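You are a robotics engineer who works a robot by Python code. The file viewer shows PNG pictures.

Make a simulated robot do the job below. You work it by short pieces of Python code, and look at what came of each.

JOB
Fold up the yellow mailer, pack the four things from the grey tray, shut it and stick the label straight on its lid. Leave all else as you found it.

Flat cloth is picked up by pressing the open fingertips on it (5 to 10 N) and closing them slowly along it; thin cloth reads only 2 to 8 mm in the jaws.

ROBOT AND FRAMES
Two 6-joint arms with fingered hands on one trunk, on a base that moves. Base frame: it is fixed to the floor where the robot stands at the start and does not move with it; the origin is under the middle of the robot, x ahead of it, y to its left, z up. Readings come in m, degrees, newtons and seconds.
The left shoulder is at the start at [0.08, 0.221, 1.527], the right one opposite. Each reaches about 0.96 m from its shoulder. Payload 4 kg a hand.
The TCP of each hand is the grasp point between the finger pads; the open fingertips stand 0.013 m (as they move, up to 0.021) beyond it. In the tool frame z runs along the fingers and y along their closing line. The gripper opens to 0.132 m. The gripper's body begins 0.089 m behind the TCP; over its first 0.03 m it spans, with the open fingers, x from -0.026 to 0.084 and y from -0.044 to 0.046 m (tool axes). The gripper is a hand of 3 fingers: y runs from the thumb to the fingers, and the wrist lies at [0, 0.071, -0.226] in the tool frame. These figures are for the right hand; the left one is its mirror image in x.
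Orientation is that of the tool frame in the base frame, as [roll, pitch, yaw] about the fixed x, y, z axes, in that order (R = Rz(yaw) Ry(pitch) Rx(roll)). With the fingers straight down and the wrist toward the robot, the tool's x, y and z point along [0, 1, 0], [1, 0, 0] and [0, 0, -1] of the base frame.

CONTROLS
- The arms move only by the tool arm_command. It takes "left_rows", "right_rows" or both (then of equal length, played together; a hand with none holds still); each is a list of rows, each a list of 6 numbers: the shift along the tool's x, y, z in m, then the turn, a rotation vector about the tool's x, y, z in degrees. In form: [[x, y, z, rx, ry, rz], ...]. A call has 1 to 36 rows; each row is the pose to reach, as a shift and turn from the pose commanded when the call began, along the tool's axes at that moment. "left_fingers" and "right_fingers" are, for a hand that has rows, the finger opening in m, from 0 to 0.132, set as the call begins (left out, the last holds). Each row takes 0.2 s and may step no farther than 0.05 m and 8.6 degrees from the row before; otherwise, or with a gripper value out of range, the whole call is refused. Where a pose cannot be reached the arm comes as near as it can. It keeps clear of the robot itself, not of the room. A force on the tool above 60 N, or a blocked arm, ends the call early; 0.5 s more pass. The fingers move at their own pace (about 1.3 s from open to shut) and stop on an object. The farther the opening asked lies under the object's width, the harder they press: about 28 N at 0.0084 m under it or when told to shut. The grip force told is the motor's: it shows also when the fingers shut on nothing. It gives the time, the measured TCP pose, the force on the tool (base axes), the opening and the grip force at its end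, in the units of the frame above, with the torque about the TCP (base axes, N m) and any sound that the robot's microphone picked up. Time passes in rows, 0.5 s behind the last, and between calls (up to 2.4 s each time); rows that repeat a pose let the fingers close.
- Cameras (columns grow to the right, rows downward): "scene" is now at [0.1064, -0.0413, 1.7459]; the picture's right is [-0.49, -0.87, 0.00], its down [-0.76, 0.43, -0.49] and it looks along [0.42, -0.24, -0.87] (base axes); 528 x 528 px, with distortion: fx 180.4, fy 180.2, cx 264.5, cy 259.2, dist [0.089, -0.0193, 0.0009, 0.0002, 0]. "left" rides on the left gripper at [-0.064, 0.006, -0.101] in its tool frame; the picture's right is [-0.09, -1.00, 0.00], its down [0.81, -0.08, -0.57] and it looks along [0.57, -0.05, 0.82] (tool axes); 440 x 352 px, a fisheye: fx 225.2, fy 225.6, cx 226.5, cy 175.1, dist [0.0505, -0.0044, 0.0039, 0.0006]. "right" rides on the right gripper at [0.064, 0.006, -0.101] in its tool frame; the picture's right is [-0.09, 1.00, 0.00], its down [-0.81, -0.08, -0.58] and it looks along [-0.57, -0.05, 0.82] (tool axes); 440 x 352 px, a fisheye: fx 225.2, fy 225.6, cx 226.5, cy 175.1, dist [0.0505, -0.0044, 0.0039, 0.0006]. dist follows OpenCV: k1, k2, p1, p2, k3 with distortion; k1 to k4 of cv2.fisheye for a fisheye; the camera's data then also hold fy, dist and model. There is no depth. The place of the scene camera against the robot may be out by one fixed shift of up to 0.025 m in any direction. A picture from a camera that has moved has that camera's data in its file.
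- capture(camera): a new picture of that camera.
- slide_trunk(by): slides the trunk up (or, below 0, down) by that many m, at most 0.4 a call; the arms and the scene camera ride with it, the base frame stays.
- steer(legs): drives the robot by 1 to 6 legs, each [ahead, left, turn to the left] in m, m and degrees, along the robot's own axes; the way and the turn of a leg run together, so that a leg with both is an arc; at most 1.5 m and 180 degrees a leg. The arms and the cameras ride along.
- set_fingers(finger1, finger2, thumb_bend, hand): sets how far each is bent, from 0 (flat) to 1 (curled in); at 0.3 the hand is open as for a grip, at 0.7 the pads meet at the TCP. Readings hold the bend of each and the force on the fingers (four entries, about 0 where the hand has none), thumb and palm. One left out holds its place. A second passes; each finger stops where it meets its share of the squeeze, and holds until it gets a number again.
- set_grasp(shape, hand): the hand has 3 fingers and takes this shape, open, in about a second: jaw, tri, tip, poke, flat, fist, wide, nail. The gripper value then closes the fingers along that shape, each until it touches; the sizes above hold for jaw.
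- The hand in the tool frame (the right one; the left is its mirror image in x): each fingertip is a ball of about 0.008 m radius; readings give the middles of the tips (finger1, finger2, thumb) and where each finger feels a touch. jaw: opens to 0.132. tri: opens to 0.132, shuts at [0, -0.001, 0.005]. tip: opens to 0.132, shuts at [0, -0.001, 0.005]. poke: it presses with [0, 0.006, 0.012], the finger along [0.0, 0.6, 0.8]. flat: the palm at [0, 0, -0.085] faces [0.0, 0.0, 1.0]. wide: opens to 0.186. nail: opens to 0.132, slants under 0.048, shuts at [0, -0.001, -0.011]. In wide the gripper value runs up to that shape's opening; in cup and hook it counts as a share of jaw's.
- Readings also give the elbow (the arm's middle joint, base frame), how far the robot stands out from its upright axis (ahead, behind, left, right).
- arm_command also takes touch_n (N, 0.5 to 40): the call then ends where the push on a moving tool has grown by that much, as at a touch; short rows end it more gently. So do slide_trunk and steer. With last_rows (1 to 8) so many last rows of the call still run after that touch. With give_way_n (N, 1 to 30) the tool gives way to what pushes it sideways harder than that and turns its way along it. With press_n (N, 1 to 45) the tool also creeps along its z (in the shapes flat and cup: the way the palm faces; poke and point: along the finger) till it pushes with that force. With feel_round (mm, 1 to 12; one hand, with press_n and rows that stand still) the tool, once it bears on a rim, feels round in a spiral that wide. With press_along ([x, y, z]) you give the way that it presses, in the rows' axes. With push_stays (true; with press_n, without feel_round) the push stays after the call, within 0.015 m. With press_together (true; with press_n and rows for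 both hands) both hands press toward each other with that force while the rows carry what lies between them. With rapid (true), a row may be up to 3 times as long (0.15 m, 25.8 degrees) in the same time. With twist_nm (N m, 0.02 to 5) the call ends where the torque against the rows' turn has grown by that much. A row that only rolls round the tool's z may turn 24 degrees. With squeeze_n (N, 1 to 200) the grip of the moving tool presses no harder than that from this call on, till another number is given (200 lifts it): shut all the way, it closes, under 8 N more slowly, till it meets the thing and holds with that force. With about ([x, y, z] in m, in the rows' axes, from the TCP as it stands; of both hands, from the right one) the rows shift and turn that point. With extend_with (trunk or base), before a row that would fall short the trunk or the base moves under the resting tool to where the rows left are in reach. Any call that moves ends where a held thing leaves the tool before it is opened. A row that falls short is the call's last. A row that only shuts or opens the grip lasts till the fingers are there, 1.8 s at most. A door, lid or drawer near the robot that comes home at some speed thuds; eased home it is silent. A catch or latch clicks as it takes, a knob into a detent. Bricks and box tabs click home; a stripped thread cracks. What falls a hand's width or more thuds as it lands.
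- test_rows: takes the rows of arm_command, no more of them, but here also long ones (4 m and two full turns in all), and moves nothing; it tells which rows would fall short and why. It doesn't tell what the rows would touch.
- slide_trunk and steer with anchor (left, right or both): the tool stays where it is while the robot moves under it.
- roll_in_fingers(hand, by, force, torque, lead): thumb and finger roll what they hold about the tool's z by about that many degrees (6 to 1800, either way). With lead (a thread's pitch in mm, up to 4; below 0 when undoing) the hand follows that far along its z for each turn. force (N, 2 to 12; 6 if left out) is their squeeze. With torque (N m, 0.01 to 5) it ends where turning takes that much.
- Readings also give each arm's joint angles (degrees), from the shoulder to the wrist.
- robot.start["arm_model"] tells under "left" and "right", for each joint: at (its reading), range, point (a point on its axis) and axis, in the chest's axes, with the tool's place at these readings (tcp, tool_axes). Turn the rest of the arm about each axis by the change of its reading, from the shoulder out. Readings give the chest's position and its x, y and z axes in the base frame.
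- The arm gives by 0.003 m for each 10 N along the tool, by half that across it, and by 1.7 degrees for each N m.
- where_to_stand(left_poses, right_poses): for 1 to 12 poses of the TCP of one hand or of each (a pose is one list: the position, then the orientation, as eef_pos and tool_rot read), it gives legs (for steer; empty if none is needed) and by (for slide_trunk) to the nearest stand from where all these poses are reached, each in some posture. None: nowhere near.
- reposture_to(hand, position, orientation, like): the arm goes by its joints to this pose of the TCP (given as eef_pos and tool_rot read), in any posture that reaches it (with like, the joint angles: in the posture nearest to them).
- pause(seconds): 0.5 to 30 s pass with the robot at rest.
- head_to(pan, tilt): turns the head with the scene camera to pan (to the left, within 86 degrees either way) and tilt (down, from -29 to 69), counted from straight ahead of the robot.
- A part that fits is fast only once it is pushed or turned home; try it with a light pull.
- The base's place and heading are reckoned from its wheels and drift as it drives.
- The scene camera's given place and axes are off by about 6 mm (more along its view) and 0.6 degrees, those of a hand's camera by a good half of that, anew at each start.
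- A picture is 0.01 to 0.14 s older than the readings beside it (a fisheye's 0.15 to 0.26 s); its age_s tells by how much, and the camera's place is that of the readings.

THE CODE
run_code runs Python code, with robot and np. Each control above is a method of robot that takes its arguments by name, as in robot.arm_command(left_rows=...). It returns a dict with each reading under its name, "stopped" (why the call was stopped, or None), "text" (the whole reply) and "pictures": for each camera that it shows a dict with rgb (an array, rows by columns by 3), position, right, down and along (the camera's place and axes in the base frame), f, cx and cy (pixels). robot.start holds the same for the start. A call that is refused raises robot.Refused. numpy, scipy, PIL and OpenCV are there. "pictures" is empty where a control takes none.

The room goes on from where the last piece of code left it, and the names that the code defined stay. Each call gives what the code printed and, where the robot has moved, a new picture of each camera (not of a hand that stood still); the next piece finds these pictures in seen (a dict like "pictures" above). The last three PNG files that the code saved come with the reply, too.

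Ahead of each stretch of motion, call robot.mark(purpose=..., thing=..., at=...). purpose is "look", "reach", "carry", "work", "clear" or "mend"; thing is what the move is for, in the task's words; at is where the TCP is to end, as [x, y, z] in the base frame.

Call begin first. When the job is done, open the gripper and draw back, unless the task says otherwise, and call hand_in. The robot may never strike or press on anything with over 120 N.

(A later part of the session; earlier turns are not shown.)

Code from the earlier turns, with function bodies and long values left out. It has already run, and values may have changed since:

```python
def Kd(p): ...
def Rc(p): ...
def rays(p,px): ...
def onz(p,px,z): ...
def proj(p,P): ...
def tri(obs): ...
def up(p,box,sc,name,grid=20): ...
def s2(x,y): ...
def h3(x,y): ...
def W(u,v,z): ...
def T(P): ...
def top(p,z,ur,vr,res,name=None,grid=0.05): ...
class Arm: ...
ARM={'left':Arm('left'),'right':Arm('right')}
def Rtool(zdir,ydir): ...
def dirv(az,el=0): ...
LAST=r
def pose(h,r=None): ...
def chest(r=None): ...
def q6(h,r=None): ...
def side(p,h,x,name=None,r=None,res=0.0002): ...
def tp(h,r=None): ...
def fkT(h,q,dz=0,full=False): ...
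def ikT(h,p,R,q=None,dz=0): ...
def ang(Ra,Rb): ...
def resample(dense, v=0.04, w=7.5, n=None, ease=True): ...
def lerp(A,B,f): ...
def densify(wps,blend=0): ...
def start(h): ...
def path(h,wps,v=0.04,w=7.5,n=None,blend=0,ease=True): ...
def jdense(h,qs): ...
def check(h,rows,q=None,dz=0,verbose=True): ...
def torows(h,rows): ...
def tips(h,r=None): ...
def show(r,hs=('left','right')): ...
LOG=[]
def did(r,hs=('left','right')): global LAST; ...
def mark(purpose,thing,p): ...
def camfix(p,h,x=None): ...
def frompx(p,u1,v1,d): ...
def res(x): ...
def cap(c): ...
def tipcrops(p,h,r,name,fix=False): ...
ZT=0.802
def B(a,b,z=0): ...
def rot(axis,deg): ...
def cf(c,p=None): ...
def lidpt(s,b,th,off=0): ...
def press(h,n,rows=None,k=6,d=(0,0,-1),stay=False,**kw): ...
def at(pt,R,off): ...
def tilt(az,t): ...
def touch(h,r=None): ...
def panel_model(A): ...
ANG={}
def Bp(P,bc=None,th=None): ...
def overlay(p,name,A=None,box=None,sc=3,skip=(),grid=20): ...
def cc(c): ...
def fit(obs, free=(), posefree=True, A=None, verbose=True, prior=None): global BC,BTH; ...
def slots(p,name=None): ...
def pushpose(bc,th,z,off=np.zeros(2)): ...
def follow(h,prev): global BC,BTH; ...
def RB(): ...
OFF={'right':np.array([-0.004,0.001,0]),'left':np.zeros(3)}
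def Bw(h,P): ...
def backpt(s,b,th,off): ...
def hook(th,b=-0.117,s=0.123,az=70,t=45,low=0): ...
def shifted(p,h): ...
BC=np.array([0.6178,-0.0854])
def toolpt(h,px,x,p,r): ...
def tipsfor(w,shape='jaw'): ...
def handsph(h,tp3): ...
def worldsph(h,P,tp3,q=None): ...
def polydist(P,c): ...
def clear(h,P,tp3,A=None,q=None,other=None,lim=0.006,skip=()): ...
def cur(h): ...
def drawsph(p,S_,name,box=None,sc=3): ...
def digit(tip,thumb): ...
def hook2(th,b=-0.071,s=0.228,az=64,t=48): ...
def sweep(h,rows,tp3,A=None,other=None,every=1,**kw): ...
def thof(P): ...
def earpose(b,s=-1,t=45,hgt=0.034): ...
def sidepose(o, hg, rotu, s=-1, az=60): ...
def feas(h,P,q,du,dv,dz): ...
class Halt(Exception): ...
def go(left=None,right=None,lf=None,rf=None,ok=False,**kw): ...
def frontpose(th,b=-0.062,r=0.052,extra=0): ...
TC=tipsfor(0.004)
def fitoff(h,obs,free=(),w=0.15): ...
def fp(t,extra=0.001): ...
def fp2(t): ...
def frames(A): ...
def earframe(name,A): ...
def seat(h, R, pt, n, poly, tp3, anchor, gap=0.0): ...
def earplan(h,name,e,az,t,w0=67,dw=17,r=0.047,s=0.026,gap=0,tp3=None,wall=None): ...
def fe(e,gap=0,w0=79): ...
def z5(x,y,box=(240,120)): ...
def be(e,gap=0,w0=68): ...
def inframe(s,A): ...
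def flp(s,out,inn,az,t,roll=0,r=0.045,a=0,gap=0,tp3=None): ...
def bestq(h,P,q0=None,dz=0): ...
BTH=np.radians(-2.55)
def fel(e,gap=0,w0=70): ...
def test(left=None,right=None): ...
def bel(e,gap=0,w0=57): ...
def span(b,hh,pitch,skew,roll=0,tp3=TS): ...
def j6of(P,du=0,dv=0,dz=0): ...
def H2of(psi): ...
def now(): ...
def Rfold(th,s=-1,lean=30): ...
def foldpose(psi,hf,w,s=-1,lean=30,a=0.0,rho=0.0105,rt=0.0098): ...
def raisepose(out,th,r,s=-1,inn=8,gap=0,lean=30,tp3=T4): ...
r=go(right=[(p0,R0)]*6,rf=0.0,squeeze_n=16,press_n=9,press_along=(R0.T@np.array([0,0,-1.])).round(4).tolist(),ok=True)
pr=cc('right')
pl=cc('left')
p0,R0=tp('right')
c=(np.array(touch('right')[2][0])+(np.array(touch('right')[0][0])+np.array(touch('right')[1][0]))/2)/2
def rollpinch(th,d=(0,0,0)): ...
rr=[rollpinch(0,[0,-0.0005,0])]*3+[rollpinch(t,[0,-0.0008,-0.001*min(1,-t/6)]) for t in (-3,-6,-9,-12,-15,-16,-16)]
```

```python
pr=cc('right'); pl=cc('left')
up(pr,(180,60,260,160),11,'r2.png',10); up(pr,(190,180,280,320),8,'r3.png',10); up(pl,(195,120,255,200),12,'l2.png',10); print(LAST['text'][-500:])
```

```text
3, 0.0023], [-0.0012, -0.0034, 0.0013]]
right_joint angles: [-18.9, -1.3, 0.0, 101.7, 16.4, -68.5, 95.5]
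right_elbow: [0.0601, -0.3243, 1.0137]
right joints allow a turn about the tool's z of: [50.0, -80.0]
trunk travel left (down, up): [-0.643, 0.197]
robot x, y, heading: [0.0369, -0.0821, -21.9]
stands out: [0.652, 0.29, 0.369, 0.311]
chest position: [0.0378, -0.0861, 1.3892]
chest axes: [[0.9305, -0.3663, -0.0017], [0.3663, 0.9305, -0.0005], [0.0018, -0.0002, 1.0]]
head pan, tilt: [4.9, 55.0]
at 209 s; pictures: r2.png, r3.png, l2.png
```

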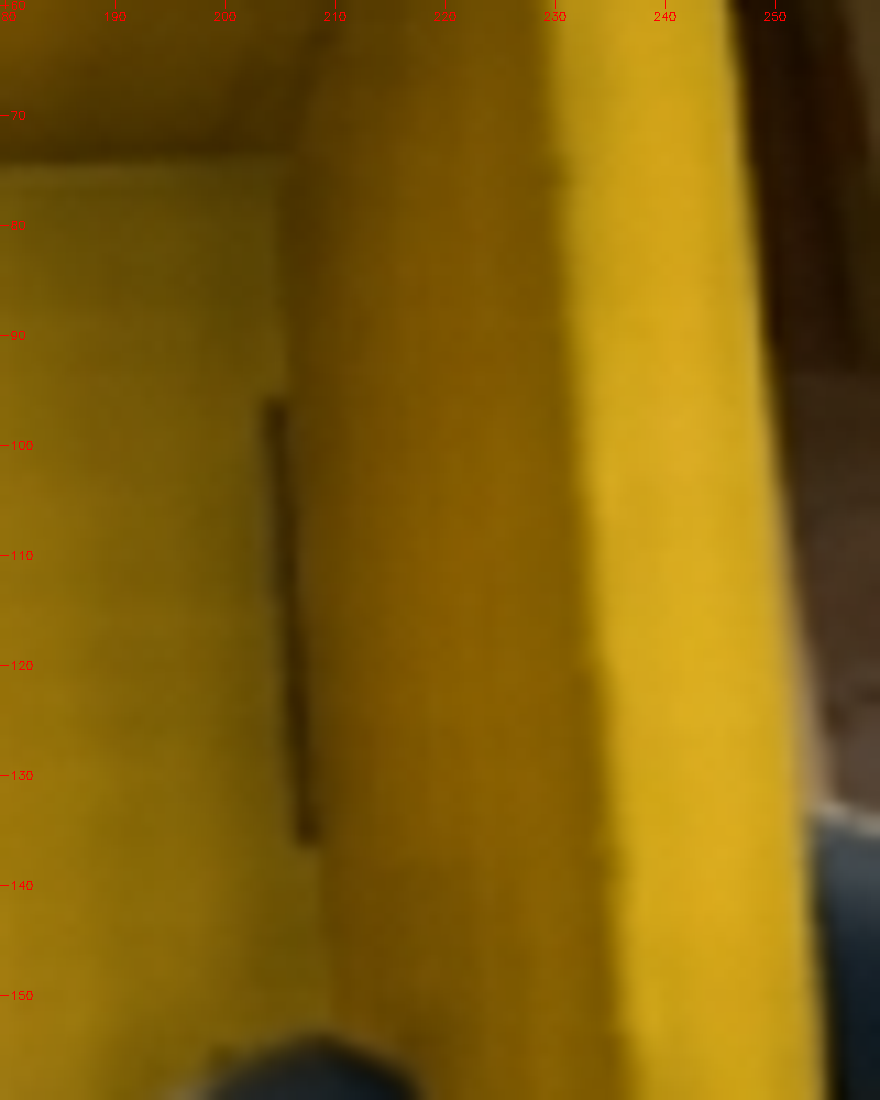

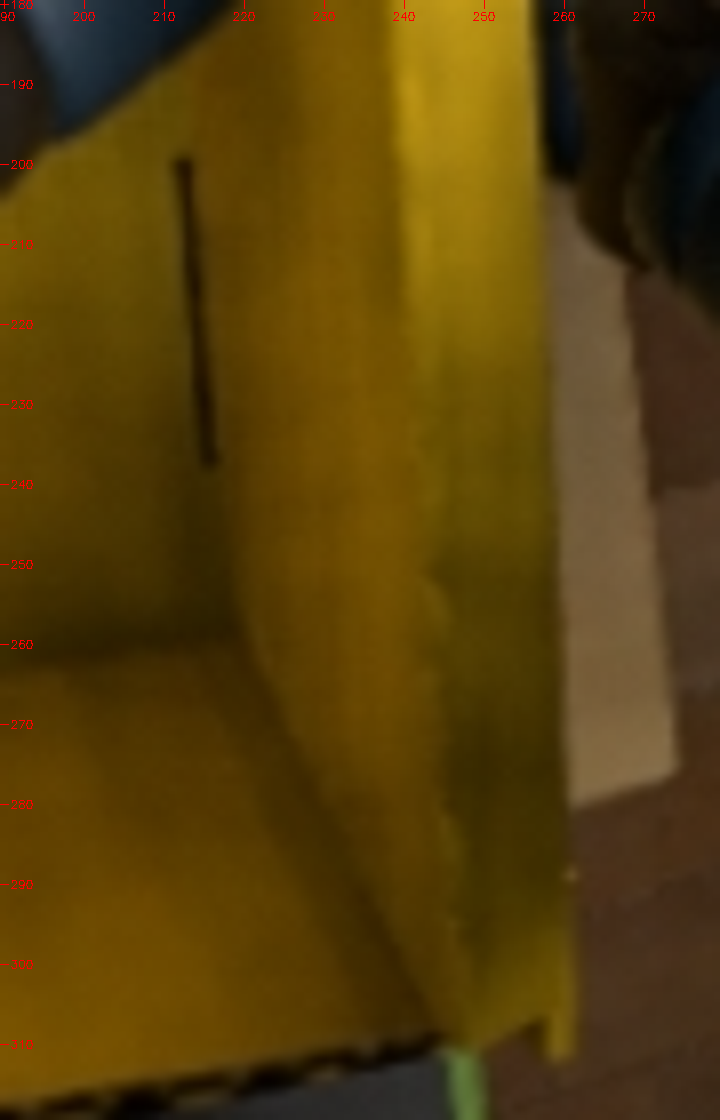

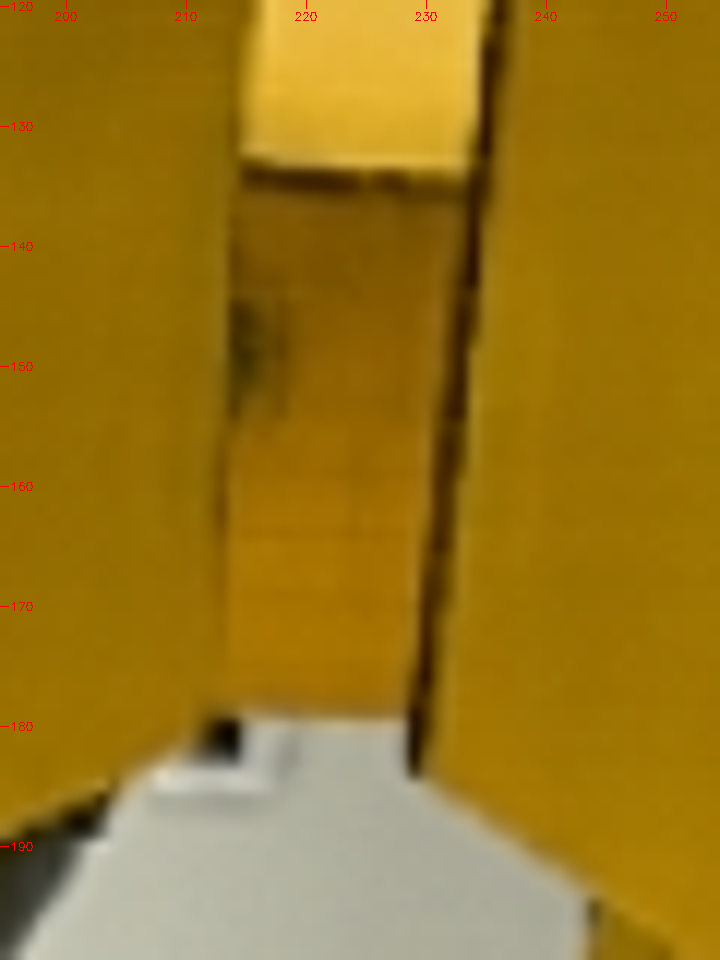

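```python
o1=slots(pr)
orr=[(pr,'outR',2,(260,311.5)),(pr,'base',1,(206.3,73.5)),(pr,'base',2,(219,259.5))]
print([ (T(onz(pr,[px],ZT)[0])).round(4) for px in ((204.3,95.7),(207.4,136.4),(212.2,199),(215.8,238),(206.3,73.5),(219,259.5))])
print(B(0.049,-0.1,0),B(0.021,-0.1,0),B(-0.021,-0.1,0),B(-0.049,-0.1,0),OFF)
ANG.update(back=88,front=88)
TP=np.array(LAST['right_fingertips'])
def toppose(a,az,t,s=-1,over=0.005,hh=0.0695):
    h='left' if s<0 else 'right'; R=RB()@tilt(s*az,t); 
    f=TC[:2]@R.T; i=np.argmax(s*(f@RB()[:,1])) if False else np.argmin(s*(f@RB()[:,1]))
    return at(Bw(h,[a,s*(0.1005+over),hh+0.0115]),R,TC[:2].mean(0))
for th in (0,12,22):
    PR=rollpinch(th); SR=worldsph('right',PR,TP,bestq('right',PR))
    for a,az,t in ((0.03,55,48),(0.036,50,48),(0.03,65,42),(0.025,60,55)):
        P=toppose(a,az,t); q=bestq('left',P); print(th,a,az,t,None if q is None else (q.round(),round(ARM['left'].margin(q))),clear('left',P,TC,q=q,other=SR,lim=0.012))
```

```text
[array([ 0.6552, -0.1781,  0.802 ]), array([ 0.6274, -0.1757,  0.802 ]), array([ 0.5854, -0.1718,  0.802 ]), array([ 0.5576, -0.1694,  0.802 ]), array([ 0.6711, -0.1819,  0.802 ]), array([ 0.5407, -0.1687,  0.802 ])]
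[ 0.6607 -0.1776  0.802 ] [ 0.6328 -0.1754  0.802 ] [ 0.5909 -0.1722  0.802 ] [ 0.563 -0.17   0.802] {'right': array([-0.0005,  0.0048, -0.001 ]), 'left': array([0., 0., 0.])}
0 0.03 55 48 (array([-19.,   5.,  87.,  84., -38.,  96.]), 60) {'cam-lid': 11, 'f1m-outR': 7, 'f1t-outR': 9, 'f2m-outR': 11, 'f2t-outR': 9, 'f1m-inR': 7, 'f1t-inR': 11, 'f2m-inR': 9, 'f2t-inR': 8, 'OTHER thp-cam': -5}
0 0.036 50 48 (array([-21.,   4.,  88.,  82., -32.,  98.]), 59) {'f1m-outR': 7, 'f1t-outR': 10, 'f2m-outR': 11, 'f2t-outR': 10, 'f1m-inR': 7, 'f1t-inR': 11, 'f2m-inR': 9, 'f2t-inR': 9, 'OTHER thp-cam': -1}
0 0.03 65 42 (array([-17.,  10.,  85.,  76., -52., 102.]), 62) {'cam-lid': -10, 'cam-flap': 4, 'f1m-outR': 8, 'f1t-outR': 9, 'f2m-outR': 11, 'f2t-outR': 9, 'f1m-inR': 8, 'f1t-inR': 10, 'f2m-inR': 9, 'f2t-inR': 8, 'OTHER thp-cam': -2}
0 0.025 60 55 (array([-17.,   5.,  83.,  99., -47.,  82.]), 64) {'cam-lid': 11, 'f1m-outR': 6, 'f1t-outR': 9, 'f2m-outR': 10, 'f2t-outR': 9, 'f1m-inR': 5, 'f1t-inR': 10, 'f2m-inR': 8, 'f2t-inR': 8, 'OTHER thp-cam': -7}
12 0.03 55 48 (array([-19.,   5.,  87.,  84., -38.,  96.]), 60) {'cam-lid': 11, 'f1m-outR': 7, 'f1t-outR': 9, 'f2m-outR': 11, 'f2t-outR': 9, 'f1m-inR': 7, 'f1t-inR': 11, 'f2m-inR': 9, 'f2t-inR': 8, 'OTHER f1m-thp': -2}
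12 0.036 50 48 (array([-21.,   4.,  88.,  82., -32.,  98.]), 59) {'f1m-outR': 7, 'f1t-outR': 10, 'f2m-outR': 11, 'f2t-outR': 10, 'f1m-inR': 7, 'f1t-inR': 11, 'f2m-inR': 9, 'f2t-inR': 9, 'OTHER f1m-thp': 0}
12 0.03 65 42 (array([-17.,  10.,  85.,  76., -52., 102.]), 62) {'cam-lid': -10, 'cam-flap': 4, 'f1m-outR': 8, 'f1t-outR': 9, 'f2m-outR': 11, 'f2t-outR': 9, 'f1m-inR': 8, 'f1t-inR': 10, 'f2m-inR': 9, 'f2t-inR': 8, 'OTHER f1m-thp': 9}
12 0.025 60 55 (array([-17.,   5.,  83.,  99., -47.,  82.]), 64) {'cam-lid': 11, 'f1m-outR': 6, 'f1t-outR': 9, 'f2m-outR': 10, 'f2t-outR': 9, 'f1m-inR': 5, 'f1t-inR': 10, 'f2m-inR': 8, 'f2t-inR': 8, 'OTHER f1m-thm': -5}
22 0.03 55 48 (array([-19.,   5.,  87.,  84., -38.,  96.]), 60) {'cam-lid': 11, 'f1m-outR': 7, 'f1t-outR': 9, 'f2m-outR': 11, 'f2t-outR': 9, 'f1m-inR': 7, 'f1t-inR': 11, 'f2m-inR': 9, 'f2t-inR': 8, 'OTHER f1m-thm': -1}
22 0.036 50 48 (array([-21.,   4.,  88.,  82., -32.,  98.]), 59) {'f1m-outR': 7, 'f1t-outR': 10, 'f2m-outR': 11, 'f2t-outR': 10, 'f1m-inR': 7, 'f1t-inR': 11, 'f2m-inR': 9, 'f2t-inR': 9, 'OTHER f1m-thm': 0}
22 0.03 65 42 (array([-17.,  10.,  85.,  76., -52., 102.]), 62) {'cam-lid': -10, 'cam-flap': 4, 'f1m-outR': 8, 'f1t-outR': 9, 'f2m-outR': 11, 'f2t-outR': 9, 'f1m-inR': 8, 'f1t-inR': 10, 'f2m-inR': 9, 'f2t-inR': 8, 'OTHER f1m-thm': 9}
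22 0.025 60 55 (array([-17.,   5.,  83.,  99., -47.,  82.]), 64) {'cam-lid': 11, 'f1m-outR': 6, 'f1t-outR': 9, 'f2m-outR': 10, 'f2t-outR': 9, 'f1m-inR': 5, 'f1t-inR': 10, 'f2m-inR': 8, 'f2t-inR': 8, 'OTHER f1m-thm': -2}
at 209 s; pictures: none, as the robot has not moved
```

```python
PA=rollpinch(-8,[0,0.0015,0.001])
mark('work','tabs of the right side wall',PA[0])
go(right=path('right',[PA],n=3)+[PA],rf=0.02,ok=True); print(touch('right'))
```

```text
t 210.3 stopped: None
  > right joints allow a turn about the tool's z of: [60.0, -90.0]
  right p [ 0.6073 -0.1755  0.8325] z [ 0.48 -0.16 -0.86] y [-0.07 -0.99  0.15] F [-0.5 -0.2 -1. ] w 0.0207 ff [0.5, 1.0, 0.0, 0.0, 1.5, 0.0] q [-15.  -2. 103.  26. -68.  92.]
     tips [[0.6197, -0.1939, 0.8365], [0.5973, -0.1913, 0.8256], [0.6086, -0.1624, 0.8301]]
[([0.619, -0.1853, 0.8372], [0.0124, 0.0096, 0.0033]), ([0.599, -0.1839, 0.8255], [-0.0108, 0.0079, 0.0034]), ([0.6089, -0.1698, 0.8287], [-0.0004, -0.0063, 0.0031])]
at 210 s; pictures: scene, right, left
```

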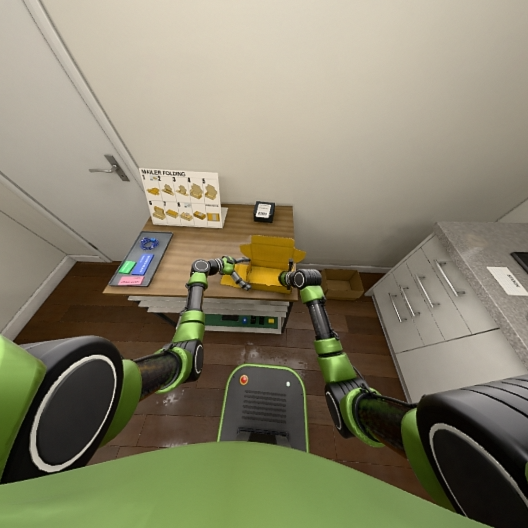

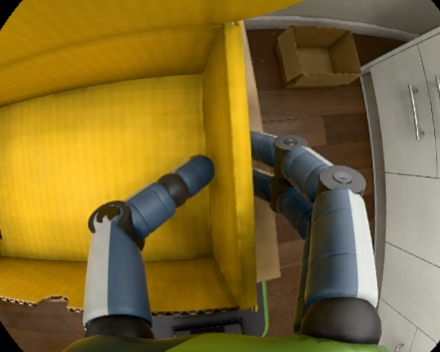

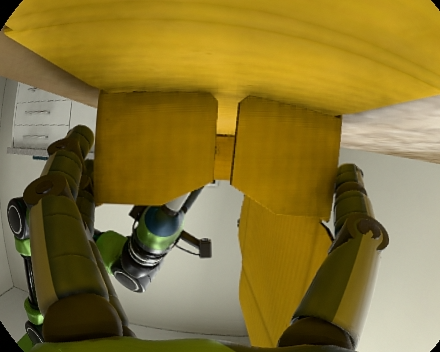

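```python
pr=cc('right'); pl=cc('left')
up(pr,None,3,'r.png'); up(pl,(195,120,255,200),12,'l2.png',10);
```

```text
at 210 s; pictures: r.png, l2.png
```

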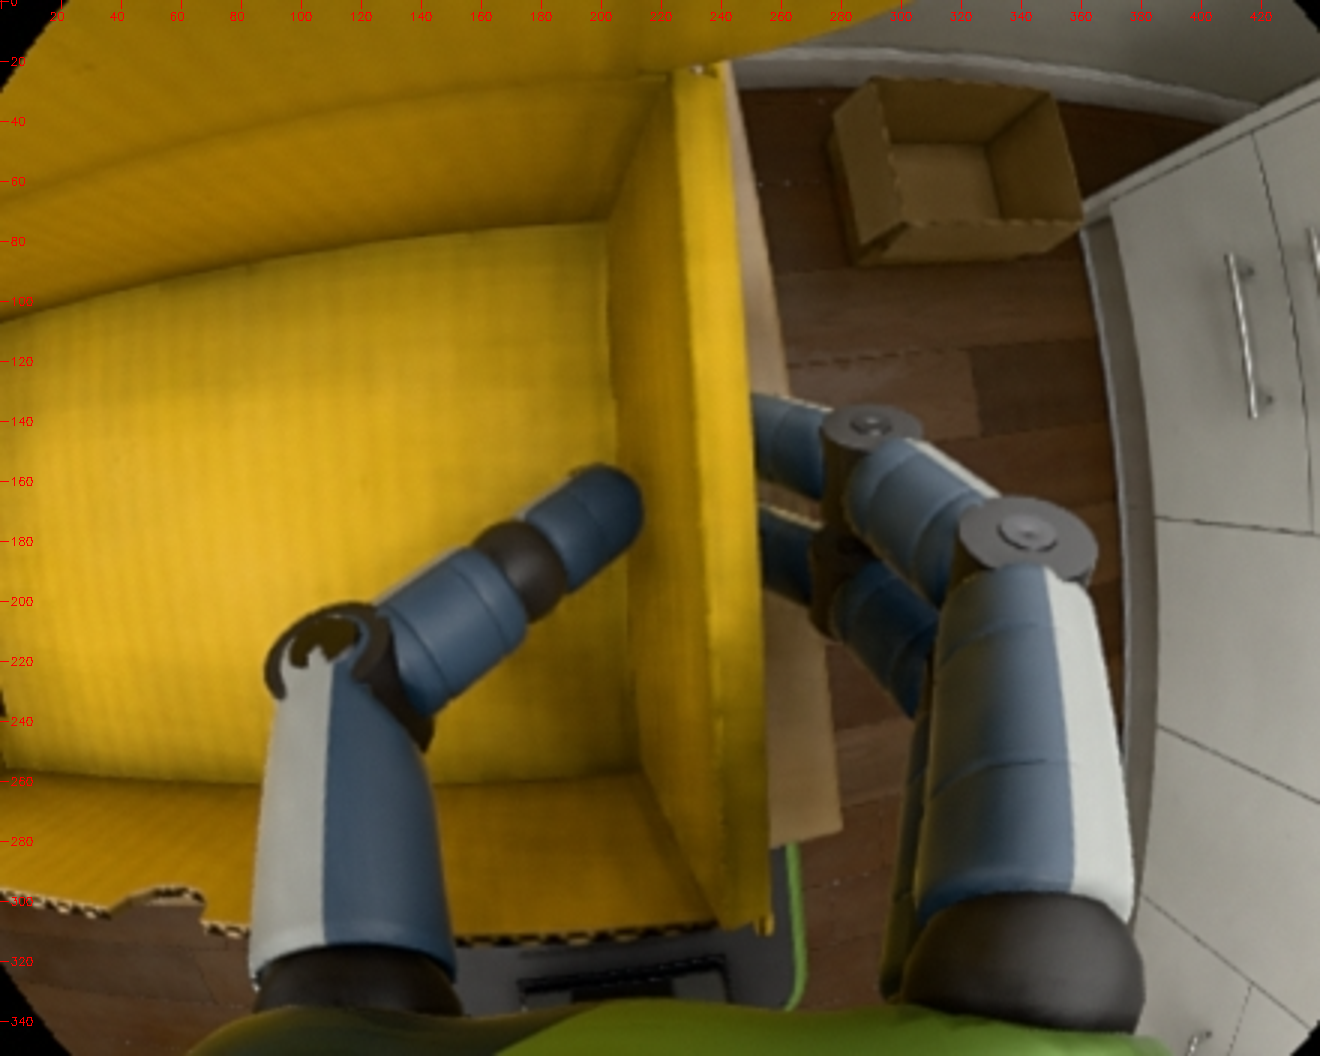

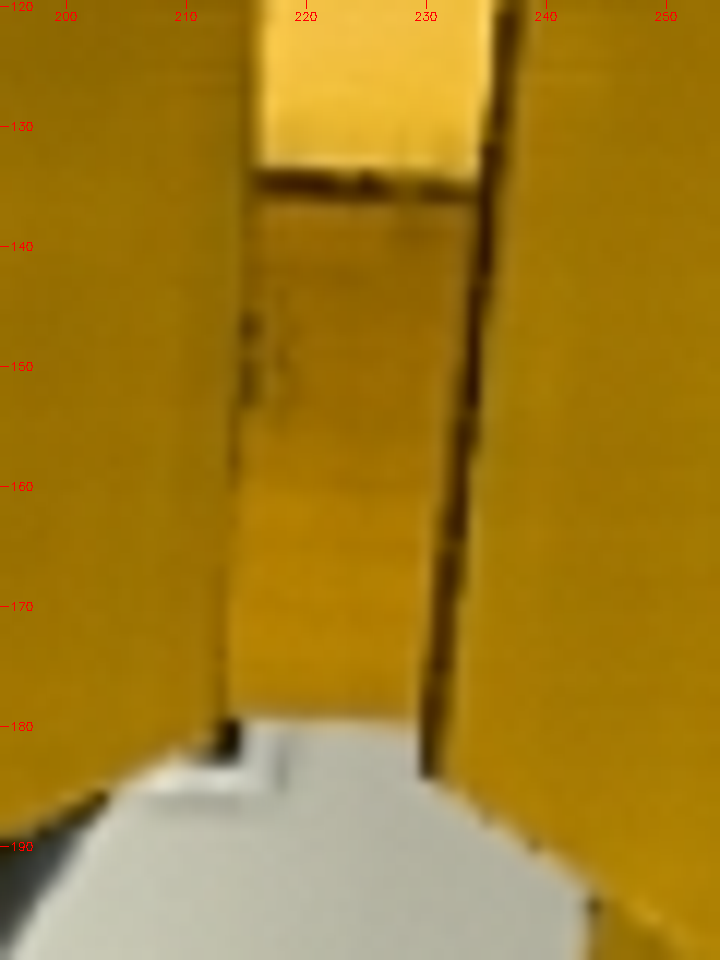

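```python
ol=[(pl,'front',0,h3(296,272)),(pl,'back',0,h3(1026,347))]
print(ANG)
up(pl,None,3,'l.png')
# right-hand view: wall top and inner corners
orr=[(pr,'outR',2,h3(764,932)),(pr,'outR',1,h3(718,63))]
print([T(onz(pr,[px],ZT+0.0645)[0]).round(4) for px in (h3(764,932),h3(718,63))])
SAVE=(BC.copy(),BTH)
OFF['right']=np.array([-0.0055,0.0005,0.0]); overlay(shifted(pr,'right'),'r.png',dict(ANG,back=91,front=91,inR=175))
overlay(pl,'l.png',dict(ANG,back=91,front=91,inR=175))
```

```text
{'back': 88, 'lid': 0, 'wingR': 0, 'flap': 0, 'front': 88, 'fearR': 90, 'bearR': 86, 'outR': 90, 'inR': 180, 'fearL': 80, 'bearL': 80}
[array([ 0.5406, -0.176 ,  0.8665]), array([ 0.6707, -0.1886,  0.8665])]
at 210 s; pictures: r.png, l.png
```

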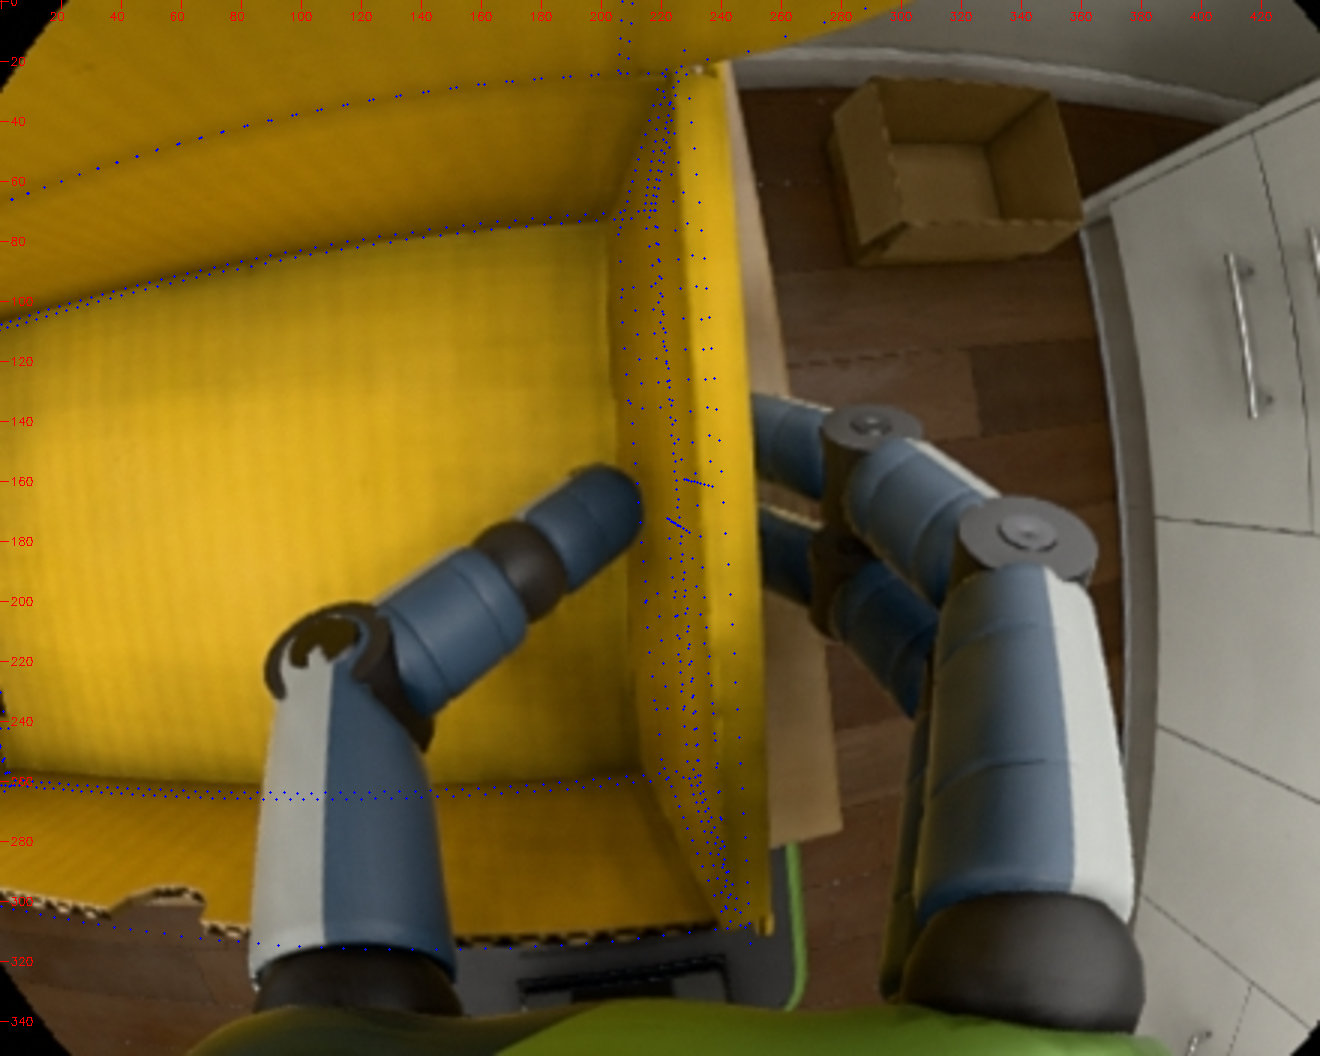

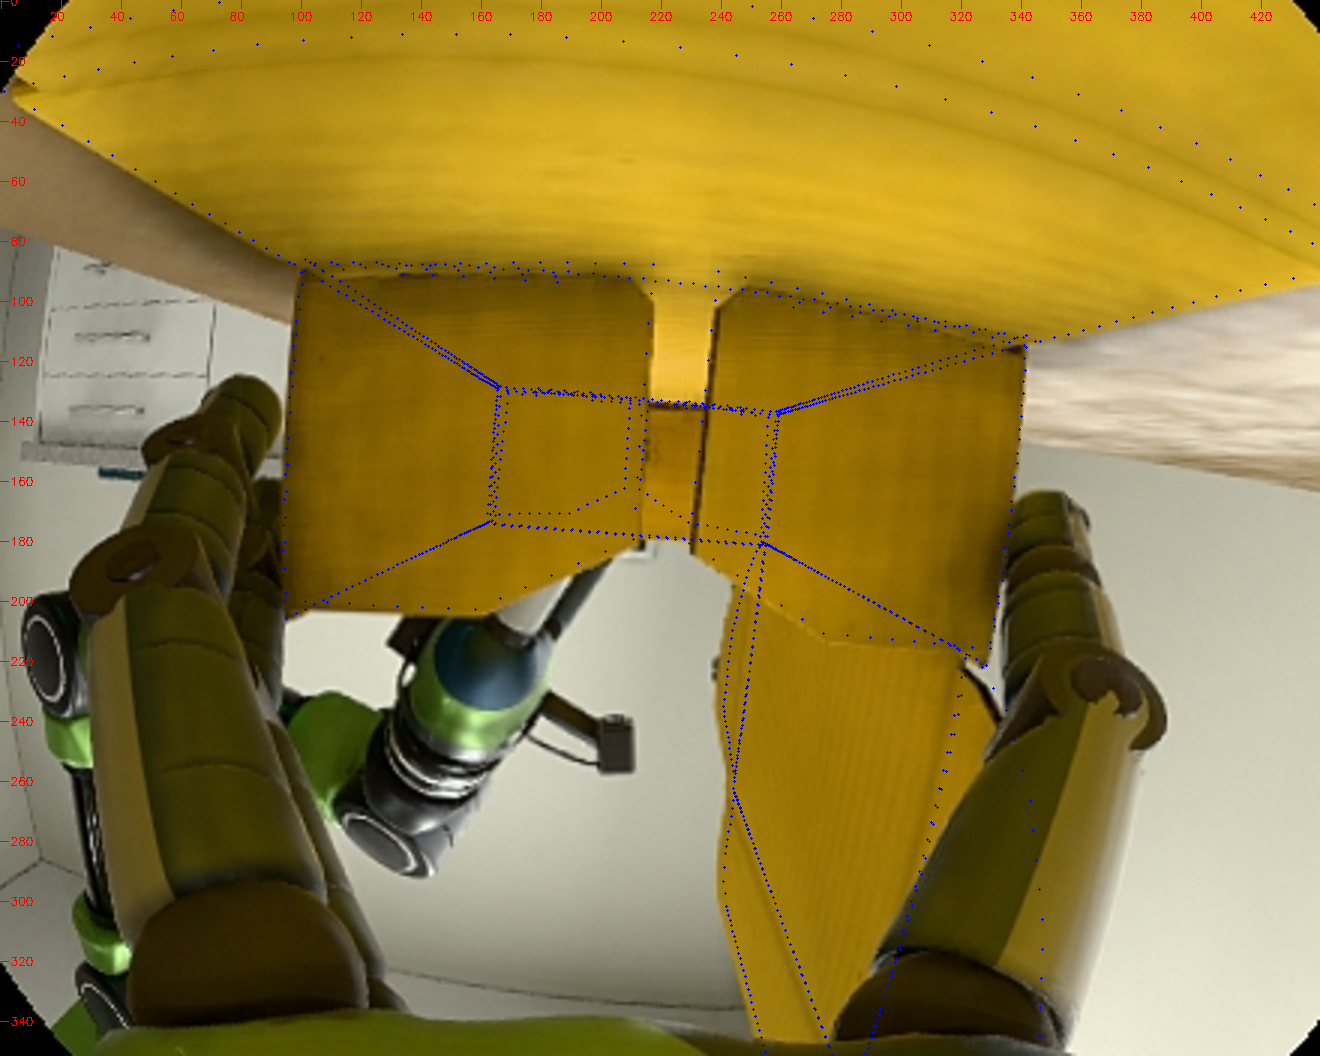

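```python
ANG.update(back=89,front=89,inR=180)
TPn=np.array([[0.012,0.012,0.004],[-0.012,0.012,0.004],[0,-0.012,0.003]])
def pinchpose(a,hh,lean,th,s=-1,db=0.0):
    h='left' if s>0 else 'right'; return at(Bw(h,[a,s*(0.1042+db),hh]),Rfold(th,s,lean),[0,0,0.004])
def toppose(a,az,t,roll=0,s=-1,over=0.005,hh=0.0695):
    h='left' if s<0 else 'right'; R=RB()@tilt(s*az,t)@rot([0,0,1],roll)
    return at(Bw(h,[a,s*(0.1005+over),hh+0.0115]),R,TC[:2].mean(0))
def gapof(S1_,S2_):
    D=np.linalg.norm(S1_[1][:,None]-S2_[1],axis=-1)-S1_[2][:,None]-S2_[2]; i,j=np.unravel_index(D.argmin(),D.shape); return D[i,j],S1_[0][i],S2_[0][j]
def pgap(S_,names,A=None):
    M=panel_model(A or ANG); return min((polydist(Bp(M[n]),S_[1])-S_[2]-0.0012).min() for n in names)
Rc_=[]
for a in (-0.03,-0.022,-0.014):
  for lean in (25,32,40):
    for th in (0,10,20):
        P=pinchpose(a,0.03,lean,th); S_=worldsph('right',P,TPn); S0=(S_[0],S_[1]-OFF['right'],S_[2]); g=pgap(S0,['front'])
        if g>0.004: Rc_.append(((a,lean,th),S0,g))
Lc=[]
for a in (0.03,0.038,0.045):
  for az in (45,55,65):
    for t in (36,44,52):
      for roll in (-25,0,25):
        P=toppose(a,az,t,roll); S_=worldsph('left',P,TC); g=pgap(S_,['lid','flap','wingR','wingL','back'])
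        if g>0.004: Lc.append(((a,az,t,roll),S_,g))
res_=sorted([(min(gapof(l[1],r[1])[0],l[2]+0.008,r[2]+0.01),l[0],r[0],round(l[2],3),round(r[2],3),gapof(l[1],r[1])) for l in Lc for r in Rc_],key=lambda x:-x[0])
for x in res_[:14]: print(x)
```

```text
(np.float64(0.02115442893838794), (0.03, 45, 36, 0), (-0.022, 40, 20), np.float64(0.015), np.float64(0.011), (np.float64(0.023355210440976094), 'f1m', 'thp'))
(np.float64(0.02115442893838794), (0.03, 45, 44, 25), (-0.022, 40, 20), np.float64(0.015), np.float64(0.011), (np.float64(0.027182375023420274), 'f1p', 'thm'))
(np.float64(0.02115442893838794), (0.03, 45, 52, 25), (-0.022, 40, 20), np.float64(0.019), np.float64(0.011), (np.float64(0.023244925639363027), 'f1p', 'thm'))
(np.float64(0.020603428160801792), (0.03, 45, 36, 0), (-0.03, 32, 20), np.float64(0.015), np.float64(0.011), (np.float64(0.024091236213808934), 'f1m', 'thp'))
(np.float64(0.020603428160801792), (0.03, 45, 44, 25), (-0.03, 32, 20), np.float64(0.015), np.float64(0.011), (np.float64(0.02637471426261551), 'thp', 'cam'))
(np.float64(0.020603428160801792), (0.03, 45, 52, 25), (-0.03, 32, 20), np.float64(0.019), np.float64(0.011), (np.float64(0.02497502221768487), 'f1p', 'thm'))
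(np.float64(0.020569818288244775), (0.03, 45, 36, 0), (-0.03, 25, 10), np.float64(0.015), np.float64(0.013), (np.float64(0.020569818288244775), 'f1p', 'thp'))
(np.float64(0.020334115183118933), (0.03, 45, 36, 0), (-0.014, 40, 10), np.float64(0.015), np.float64(0.013), (np.float64(0.020334115183118933), 'f1m', 'thp'))
(np.float64(0.02031582176270958), (0.03, 45, 44, 25), (-0.014, 40, 20), np.float64(0.015), np.float64(0.017), (np.float64(0.02031582176270958), 'f1p', 'thm'))
(np.float64(0.020253606900918073), (0.03, 45, 44, 25), (-0.022, 32, 20), np.float64(0.015), np.float64(0.018), (np.float64(0.020253606900918073), 'thp', 'cam'))
(np.float64(0.01999697841179367), (0.038, 45, 52, 0), (-0.03, 32, 20), np.float64(0.012), np.float64(0.011), (np.float64(0.022785355350008696), 'f1p', 'thm'))
(np.float64(0.01999697841179367), (0.038, 45, 52, 0), (-0.022, 40, 20), np.float64(0.012), np.float64(0.011), (np.float64(0.02040669029632728), 'f1p', 'thm'))
(np.float64(0.019859075164904826), (0.03, 45, 36, 0), (-0.022, 32, 10), np.float64(0.015), np.float64(0.014), (np.float64(0.019859075164904826), 'f1m', 'thp'))
(np.float64(0.019718531162226178), (0.03, 45, 44, 0), (-0.03, 32, 20), np.float64(0.018), np.float64(0.011), (np.float64(0.019718531162226178), 'f1p', 'thp'))
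at 210 s; pictures: none, as the robot has not moved
```

```python
Rc_=[]
for lean in (36,42,48):
    for th in (0,8,16,24):
        P=pinchpose(0.003,0.027,lean,th); q=bestq('right',P); S_=worldsph('right',P,TPn,q); S0=(S_[0],S_[1]-OFF['right'],S_[2]); g=pgap(S0,['front'])
        Rc_.append(((lean,th),S0,g,q))
Lc=[]
for a in (0.036,0.042,0.048):
  for az in (40,48,56):
    for t in (32,38,44):
      for roll in (0,20):
        P=toppose(a,az,t,roll); g=pgap(worldsph('left',P,TC),['lid','flap','wingR','wingL','back'])
        if g>0.004:
            q=bestq('left',P); Lc.append(((a,az,t,roll),worldsph('left',P,TC,q),g,q))
res_=sorted([(min(gapof(l[1],r[1])[0],l[2]+0.008,r[2]+0.01),l[0],r[0],round(l[2],3),round(r[2],3),gapof(l[1],r[1])[1:],l[3].round(),r[3].round()) for l in Lc for r in Rc_],key=lambda x:-x[0])
for x in res_[:12]: print(x)
```

```text
(np.float64(0.018324389668894398), (0.036, 48, 44, 0), (48, 0), np.float64(0.012), np.float64(0.009), ('palm', 'cam'), array([-23.,   4.,  90.,  69., -30., 111.]), array([-13., -12., 103.,  42., -45.,  69.]))
(np.float64(0.017903296292391027), (0.036, 40, 38, 0), (48, 8), np.float64(0.01), np.float64(0.013), ('f1m', 'thp'), array([-27.,   5.,  93.,  38., -25., 142.]), array([ -9., -12., 102.,  55., -45.,  62.]))
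(np.float64(0.0170153394531576), (0.036, 40, 38, 20), (48, 8), np.float64(0.009), np.float64(0.013), ('palm', 'cam'), array([-25.,   6.,  92.,  55., -38., 111.]), array([ -9., -12., 102.,  55., -45.,  62.]))
(np.float64(0.0170153394531576), (0.036, 40, 38, 20), (48, 16), np.float64(0.009), np.float64(0.015), ('f1m', 'thp'), array([-25.,   6.,  92.,  55., -38., 111.]), array([ -5., -13.,  99.,  68., -47.,  55.]))
(np.float64(0.01691187241410037), (0.036, 40, 44, 20), (48, 8), np.float64(0.013), np.float64(0.013), ('f1m', 'thp'), array([-24.,   4.,  91.,  68., -34.,  97.]), array([ -9., -12., 102.,  55., -45.,  62.]))
(np.float64(0.016840781607462166), (0.036, 48, 44, 0), (48, 8), np.float64(0.012), np.float64(0.013), ('f1m', 'thp'), array([-23.,   4.,  90.,  69., -30., 111.]), array([ -9., -12., 102.,  55., -45.,  62.]))
(np.float64(0.016124228794057165), (0.036, 40, 38, 20), (48, 24), np.float64(0.009), np.float64(0.017), ('f1m', 'thm'), array([-25.,   6.,  92.,  55., -38., 111.]), array([ -2., -12.,  96.,  79., -50.,  48.]))
(np.float64(0.015795521208329593), (0.036, 40, 44, 0), (48, 8), np.float64(0.012), np.float64(0.013), ('f1m', 'thp'), array([-27.,   3.,  92.,  56., -19., 124.]), array([ -9., -12., 102.,  55., -45.,  62.]))
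(np.float64(0.015720301549014878), (0.036, 40, 38, 0), (48, 16), np.float64(0.01), np.float64(0.015), ('f1m', 'thp'), array([-27.,   5.,  93.,  38., -25., 142.]), array([ -5., -13.,  99.,  68., -47.,  55.]))
(np.float64(0.015022882351774774), (0.042, 40, 44, 20), (48, 8), np.float64(0.007), np.float64(0.013), ('palm', 'cam'), array([-24.,   5.,  90.,  69., -34.,  97.]), array([ -9., -12., 102.,  55., -45.,  62.]))
(np.float64(0.015022882351774774), (0.042, 40, 44, 20), (48, 16), np.float64(0.007), np.float64(0.015), ('f1m', 'thm'), array([-24.,   5.,  90.,  69., -34.,  97.]), array([ -5., -13.,  99.,  68., -47.,  55.]))
(np.float64(0.015022882351774774), (0.042, 40, 44, 20), (48, 24), np.float64(0.007), np.float64(0.017), ('f1m', 'thm'), array([-24.,   5.,  90.,  69., -34.,  97.]), array([ -2., -12.,  96.,  79., -50.,  48.]))
at 210 s; pictures: none, as the robot has not moved
```

```python
p0,R0=tp('right'); c=p0+R0@[0,0.001,0.004]
PR=at(c+[0,-0.001,0],Rfold(6,-1,48),[0,0,0.004]); rr=path('right',[PR],w=5); print(len(rr)); test(right=rr)
SR=worldsph('right',PR,TPn,bestq('right',PR)); SR=(SR[0],SR[1]-OFF['right'],SR[2])
PT=toppose(0.036,47,42,8,over=0.004); pL,RL=tp('left')
wl=[(pL+RL[:,2]*-0.035+[0,0,0.004],RL),(B(-0.012,0.135,0.115),lerp((pL,RL),PT,0.25)[1]),(B(-0.005,0.03,0.135),lerp((pL,RL),PT,0.7)[1]),(PT[0]+RB()@[-0.012,0.035,0.03],PT[1]),(PT[0]+[0,0,0.004],PT[1])]
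rl=path('left',wl,v=0.022,w=6.5,blend=4); print(len(rl)); 
Q=check('left',rl)[2]
for i,(P,q) in enumerate(zip(rl,Q)):
    w_=0.16 if i<5 else max(0.004,0.16-0.02*(i-5)); o=clear('left',P,tipsfor(w_),q=q,other=SR,lim=0.01)
    print(i,round(w_,3),P[0].round(3),o)
test(left=rl)
```

```text
6
every row is in reach
right fingertips at the last pose, as now bent (base frame): [[0.514, -0.393, 0.835], [0.5, -0.382, 0.818], [0.517, -0.36, 0.832]]
19
left rows 19 err 0.0000 margin 2 jump 5 q end [-22.   5.  91.  66. -35. 108.]
0 0.16 [0.626 0.03  0.845] {'f1m-front': 9, 'f1m-fearL': 9}
1 0.16 [0.626 0.047 0.858] {}
2 0.16 [0.625 0.054 0.875] {'thm-wingL': 3, 'tht-wingL': 7}
3 0.16 [0.622 0.057 0.893] {'thm-wingL': -8, 'tht-wingL': 2}
4 0.16 [0.619 0.06  0.91 ] {'thm-wingL': -9, 'tht-wingL': -3}
5 0.16 [0.618 0.05  0.919] {'tht-lid': 9, 'thm-wingL': -9, 'tht-wingL': -6}
6 0.14 [0.618 0.032 0.923] {'thm-lid': -1, 'tht-lid': -2, 'thm-wingL': 0, 'tht-wingL': 1}
7 0.12 [0.618 0.014 0.926] {'thm-lid': 9, 'tht-lid': 8}
8 0.1 [ 0.617 -0.004  0.93 ] {}
9 0.08 [ 0.617 -0.023  0.933] {}
10 0.06 [ 0.617 -0.041  0.936] {}
11 0.04 [ 0.621 -0.062  0.935] {}
12 0.02 [ 0.625 -0.082  0.932] {}
13 0.004 [ 0.629 -0.102  0.93 ] {}
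14 0.004 [ 0.634 -0.122  0.927] {}
15 0.004 [ 0.638 -0.142  0.924] {}
16 0.004 [ 0.643 -0.161  0.915] {}
17 0.004 [ 0.647 -0.177  0.904] {'OTHER f1m-thp': 25}
18 0.004 [ 0.649 -0.185  0.898] {'cam-lid': 8, 'OTHER f1m-thp': 22}
every row is in reach
left fingertips at the last pose, as now bent (base frame): [[0.552, -0.333, 0.844], [0.529, -0.34, 0.842], [0.557, -0.454, 0.949]]
at 210 s; pictures: scene
```

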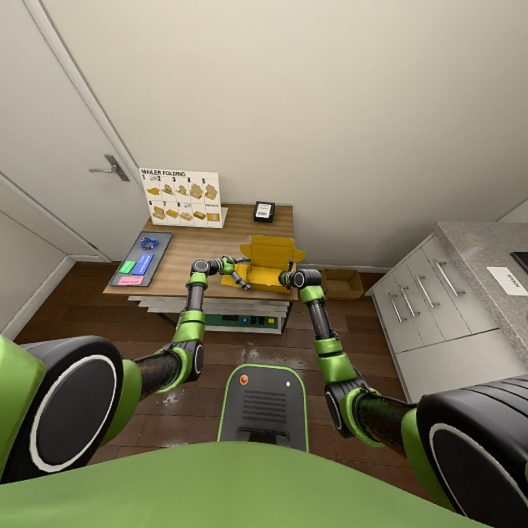

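```python
WA=(pL+RL[:,2]*-0.042+[0,0,-0.002],RL)
rlA=path('left',[WA],n=3)
def pathfrom(P0,wps,v=0.04,w=7.5,n=None,blend=0,ease=True): return resample(densify([P0]+list(wps),blend),v,w,n,ease)
wl=[(B(-0.022,0.137,0.072),lerp((pL,RL),PT,0.06)[1]),(B(-0.03,0.128,0.115),lerp((pL,RL),PT,0.22)[1]),(B(-0.015,0.03,0.135),lerp((pL,RL),PT,0.65)[1]),(PT[0]+RB()@[-0.012,0.035,0.03],PT[1]),(PT[0]+[0,0,0.004],PT[1])]
rl=pathfrom(WA,wl,v=0.022,w=6.5,blend=4); print(len(rl)); 
for P in rlA: print(clear('left',P,tipsfor(0.155),lim=0.008))
Q=check('left',rl)[2]
for i,(P,q) in enumerate(zip(rl,Q)):
    o=[clear('left',P,tipsfor(max(0.004,0.155-k*i)),q=q,other=SR,lim=0.008) for k in (0.01,0.025)]
    if o[0] or o[1]: print(i,P[0].round(3),o)
```

```text
17
{'f1m-front': 7, 'f1m-fearL': 6}
{}
{}
left rows 17 err 0.0000 margin 3 jump 7 q end [-22.   5.  91.  66. -35. 108.]
1 [0.607 0.063 0.881] [{'thm-wingL': 3, 'tht-wingL': 1}, {}]
15 [ 0.647 -0.177  0.904] [{'OTHER f1m-thp': 25}, {'OTHER f1m-thp': 25}]
16 [ 0.649 -0.185  0.898] [{'cam-lid': 8, 'OTHER f1m-thp': 22}, {'cam-lid': 8, 'OTHER f1m-thp': 22}]
at 210 s; pictures: none, as the robot has not moved
```

```python
mark('work','right inner wall of the mailer',PR[0])
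go(right=rr,ok=True); go(right=[start('right')]*3,rf=0.0,squeeze_n=9,ok=True); print(touch('right'))
wl[0]=(B(-0.027,0.14,0.07),wl[0][1]); wl[1]=(B(-0.035,0.13,0.113),wl[1][1])
mark('clear','front and back walls of the mailer',WA[0]); go(left=path('left',[WA],n=3),lf=0.156,squeeze_n=200,ok=True)
PT1=(PT[0]+RB()@[-0.003,0.006,0.014],PT[1])
mark('reach','top of the right side wall',PT1[0]); go(left=path('left',wl[:-1]+[PT1],v=0.022,w=6.5,blend=4),lf=0.004); show(LAST,('right',))
```

```text
t 212.2 stopped: None
  > right joints allow a turn about the tool's z of: [40.0, -290.0]
  right p [ 0.6059 -0.1775  0.8328] z [ 0.75  0.01 -0.66] y [-0.08 -0.99 -0.1 ] F [-0.4 -1.   1. ] w 0.0204 ff [0.1, 3.0, 0.0, 0.0, 2.0, 0.0] q [-10. -12. 102.  52. -45.  63.]
     tips [[0.6161, -0.1952, 0.8378], [0.6009, -0.1901, 0.8195], [0.6074, -0.1657, 0.8324]]
t 213.5 stopped: None
  > right joints allow a turn about the tool's z of: [40.0, -290.0]
  right p [ 0.6061 -0.1789  0.8312] z [ 0.75  0.01 -0.66] y [-0.08 -0.99 -0.1 ] F [-0.4 -1.8  0.7] w 0.0152 ff [2.1, 2.4, 0.0, 0.1, 2.2, 0.1] q [-10. -13. 102.  52. -45.  63.]
     tips [[0.616, -0.191, 0.8365], [0.6005, -0.1895, 0.8192], [0.6082, -0.167, 0.8312]]
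[([0.616, -0.185, 0.8356], [0.0106, 0.0048, 0.0045]), ([0.6012, -0.1832, 0.8186], [-0.012, 0.006, 0.0047]), ([0.6069, -0.1736, 0.8318], [0.0003, -0.0053, 0.0003])]
t 214.8 stopped: None
  > left joints allow a turn about the tool's z of: [90.0, 0.0]
  left p [0.627  0.0585 0.8567] z [-0.03 -0.86 -0.5 ] y [-1.    0.04  0.01] F [-0.2 -0.3 -0.8] w 0.1554 ff [0.1, 0.0, 0.0, 0.0, 0.1, 0.0] q [ 16.   7.  81.  66. -64. 169.]
     tips [[0.5411, 0.0692, 0.848], [0.5403, 0.0574, 0.8684], [0.7139, 0.0581, 0.8573]]
t 218.6 stopped: None
  > left joints allow a turn about the tool's z of: [310.0, -20.0]
  left p [ 0.6475 -0.1809  0.9081] z [ 0.42 -0.52 -0.74] y [-0.35  0.66 -0.66] F [ 0.2 -0.5 -0.3] w 0.0034 ff [0.0, 0.0, 0.0, 0.1, 0.0, 0.1] q [-22.   4.  94.  65. -37. 110.]
     tips [[0.6565, -0.17, 0.8989], [0.6361, -0.1837, 0.8967], [0.6534, -0.1906, 0.9119]]
t 218.6 stopped: None
  > left joints allow a turn about the tool's z of: [310.0, -20.0]
  right p [ 0.6061 -0.1793  0.8313] z [ 0.75  0.01 -0.66] y [-0.08 -0.99 -0.11] F [ 0.2  0.3 -0.1] w 0.0103 ff [2.9, 3.0, 0.0, 0.1, 5.9, 0.1] q [-10. -13. 102.  52. -45.  63.]
     tips [[0.6175, -0.1902, 0.8353], [0.6006, -0.1887, 0.819], [0.609, -0.1668, 0.8311]]
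at 219 s; pictures: scene, right, left
```

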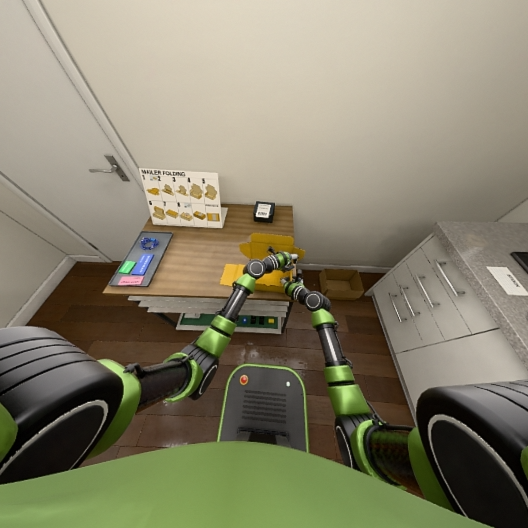

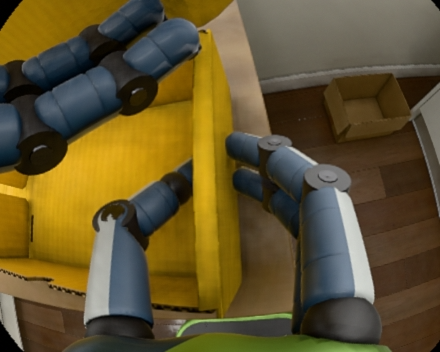

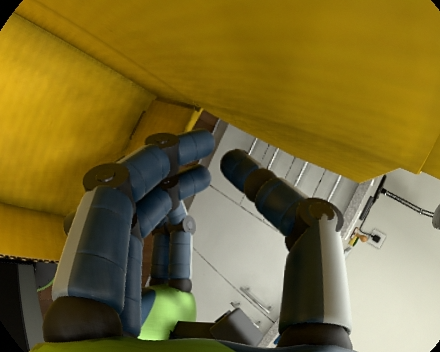

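```python
pl=cc('left'); pr=cc('right'); ps=cc('scene'); overlay(pl,'l.png'); overlay(shifted(pr,'right'),'r.png'); up(ps,(200,210,350,310),8,'s.png');
```

```text
at 219 s; pictures: l.png, r.png, s.png
```

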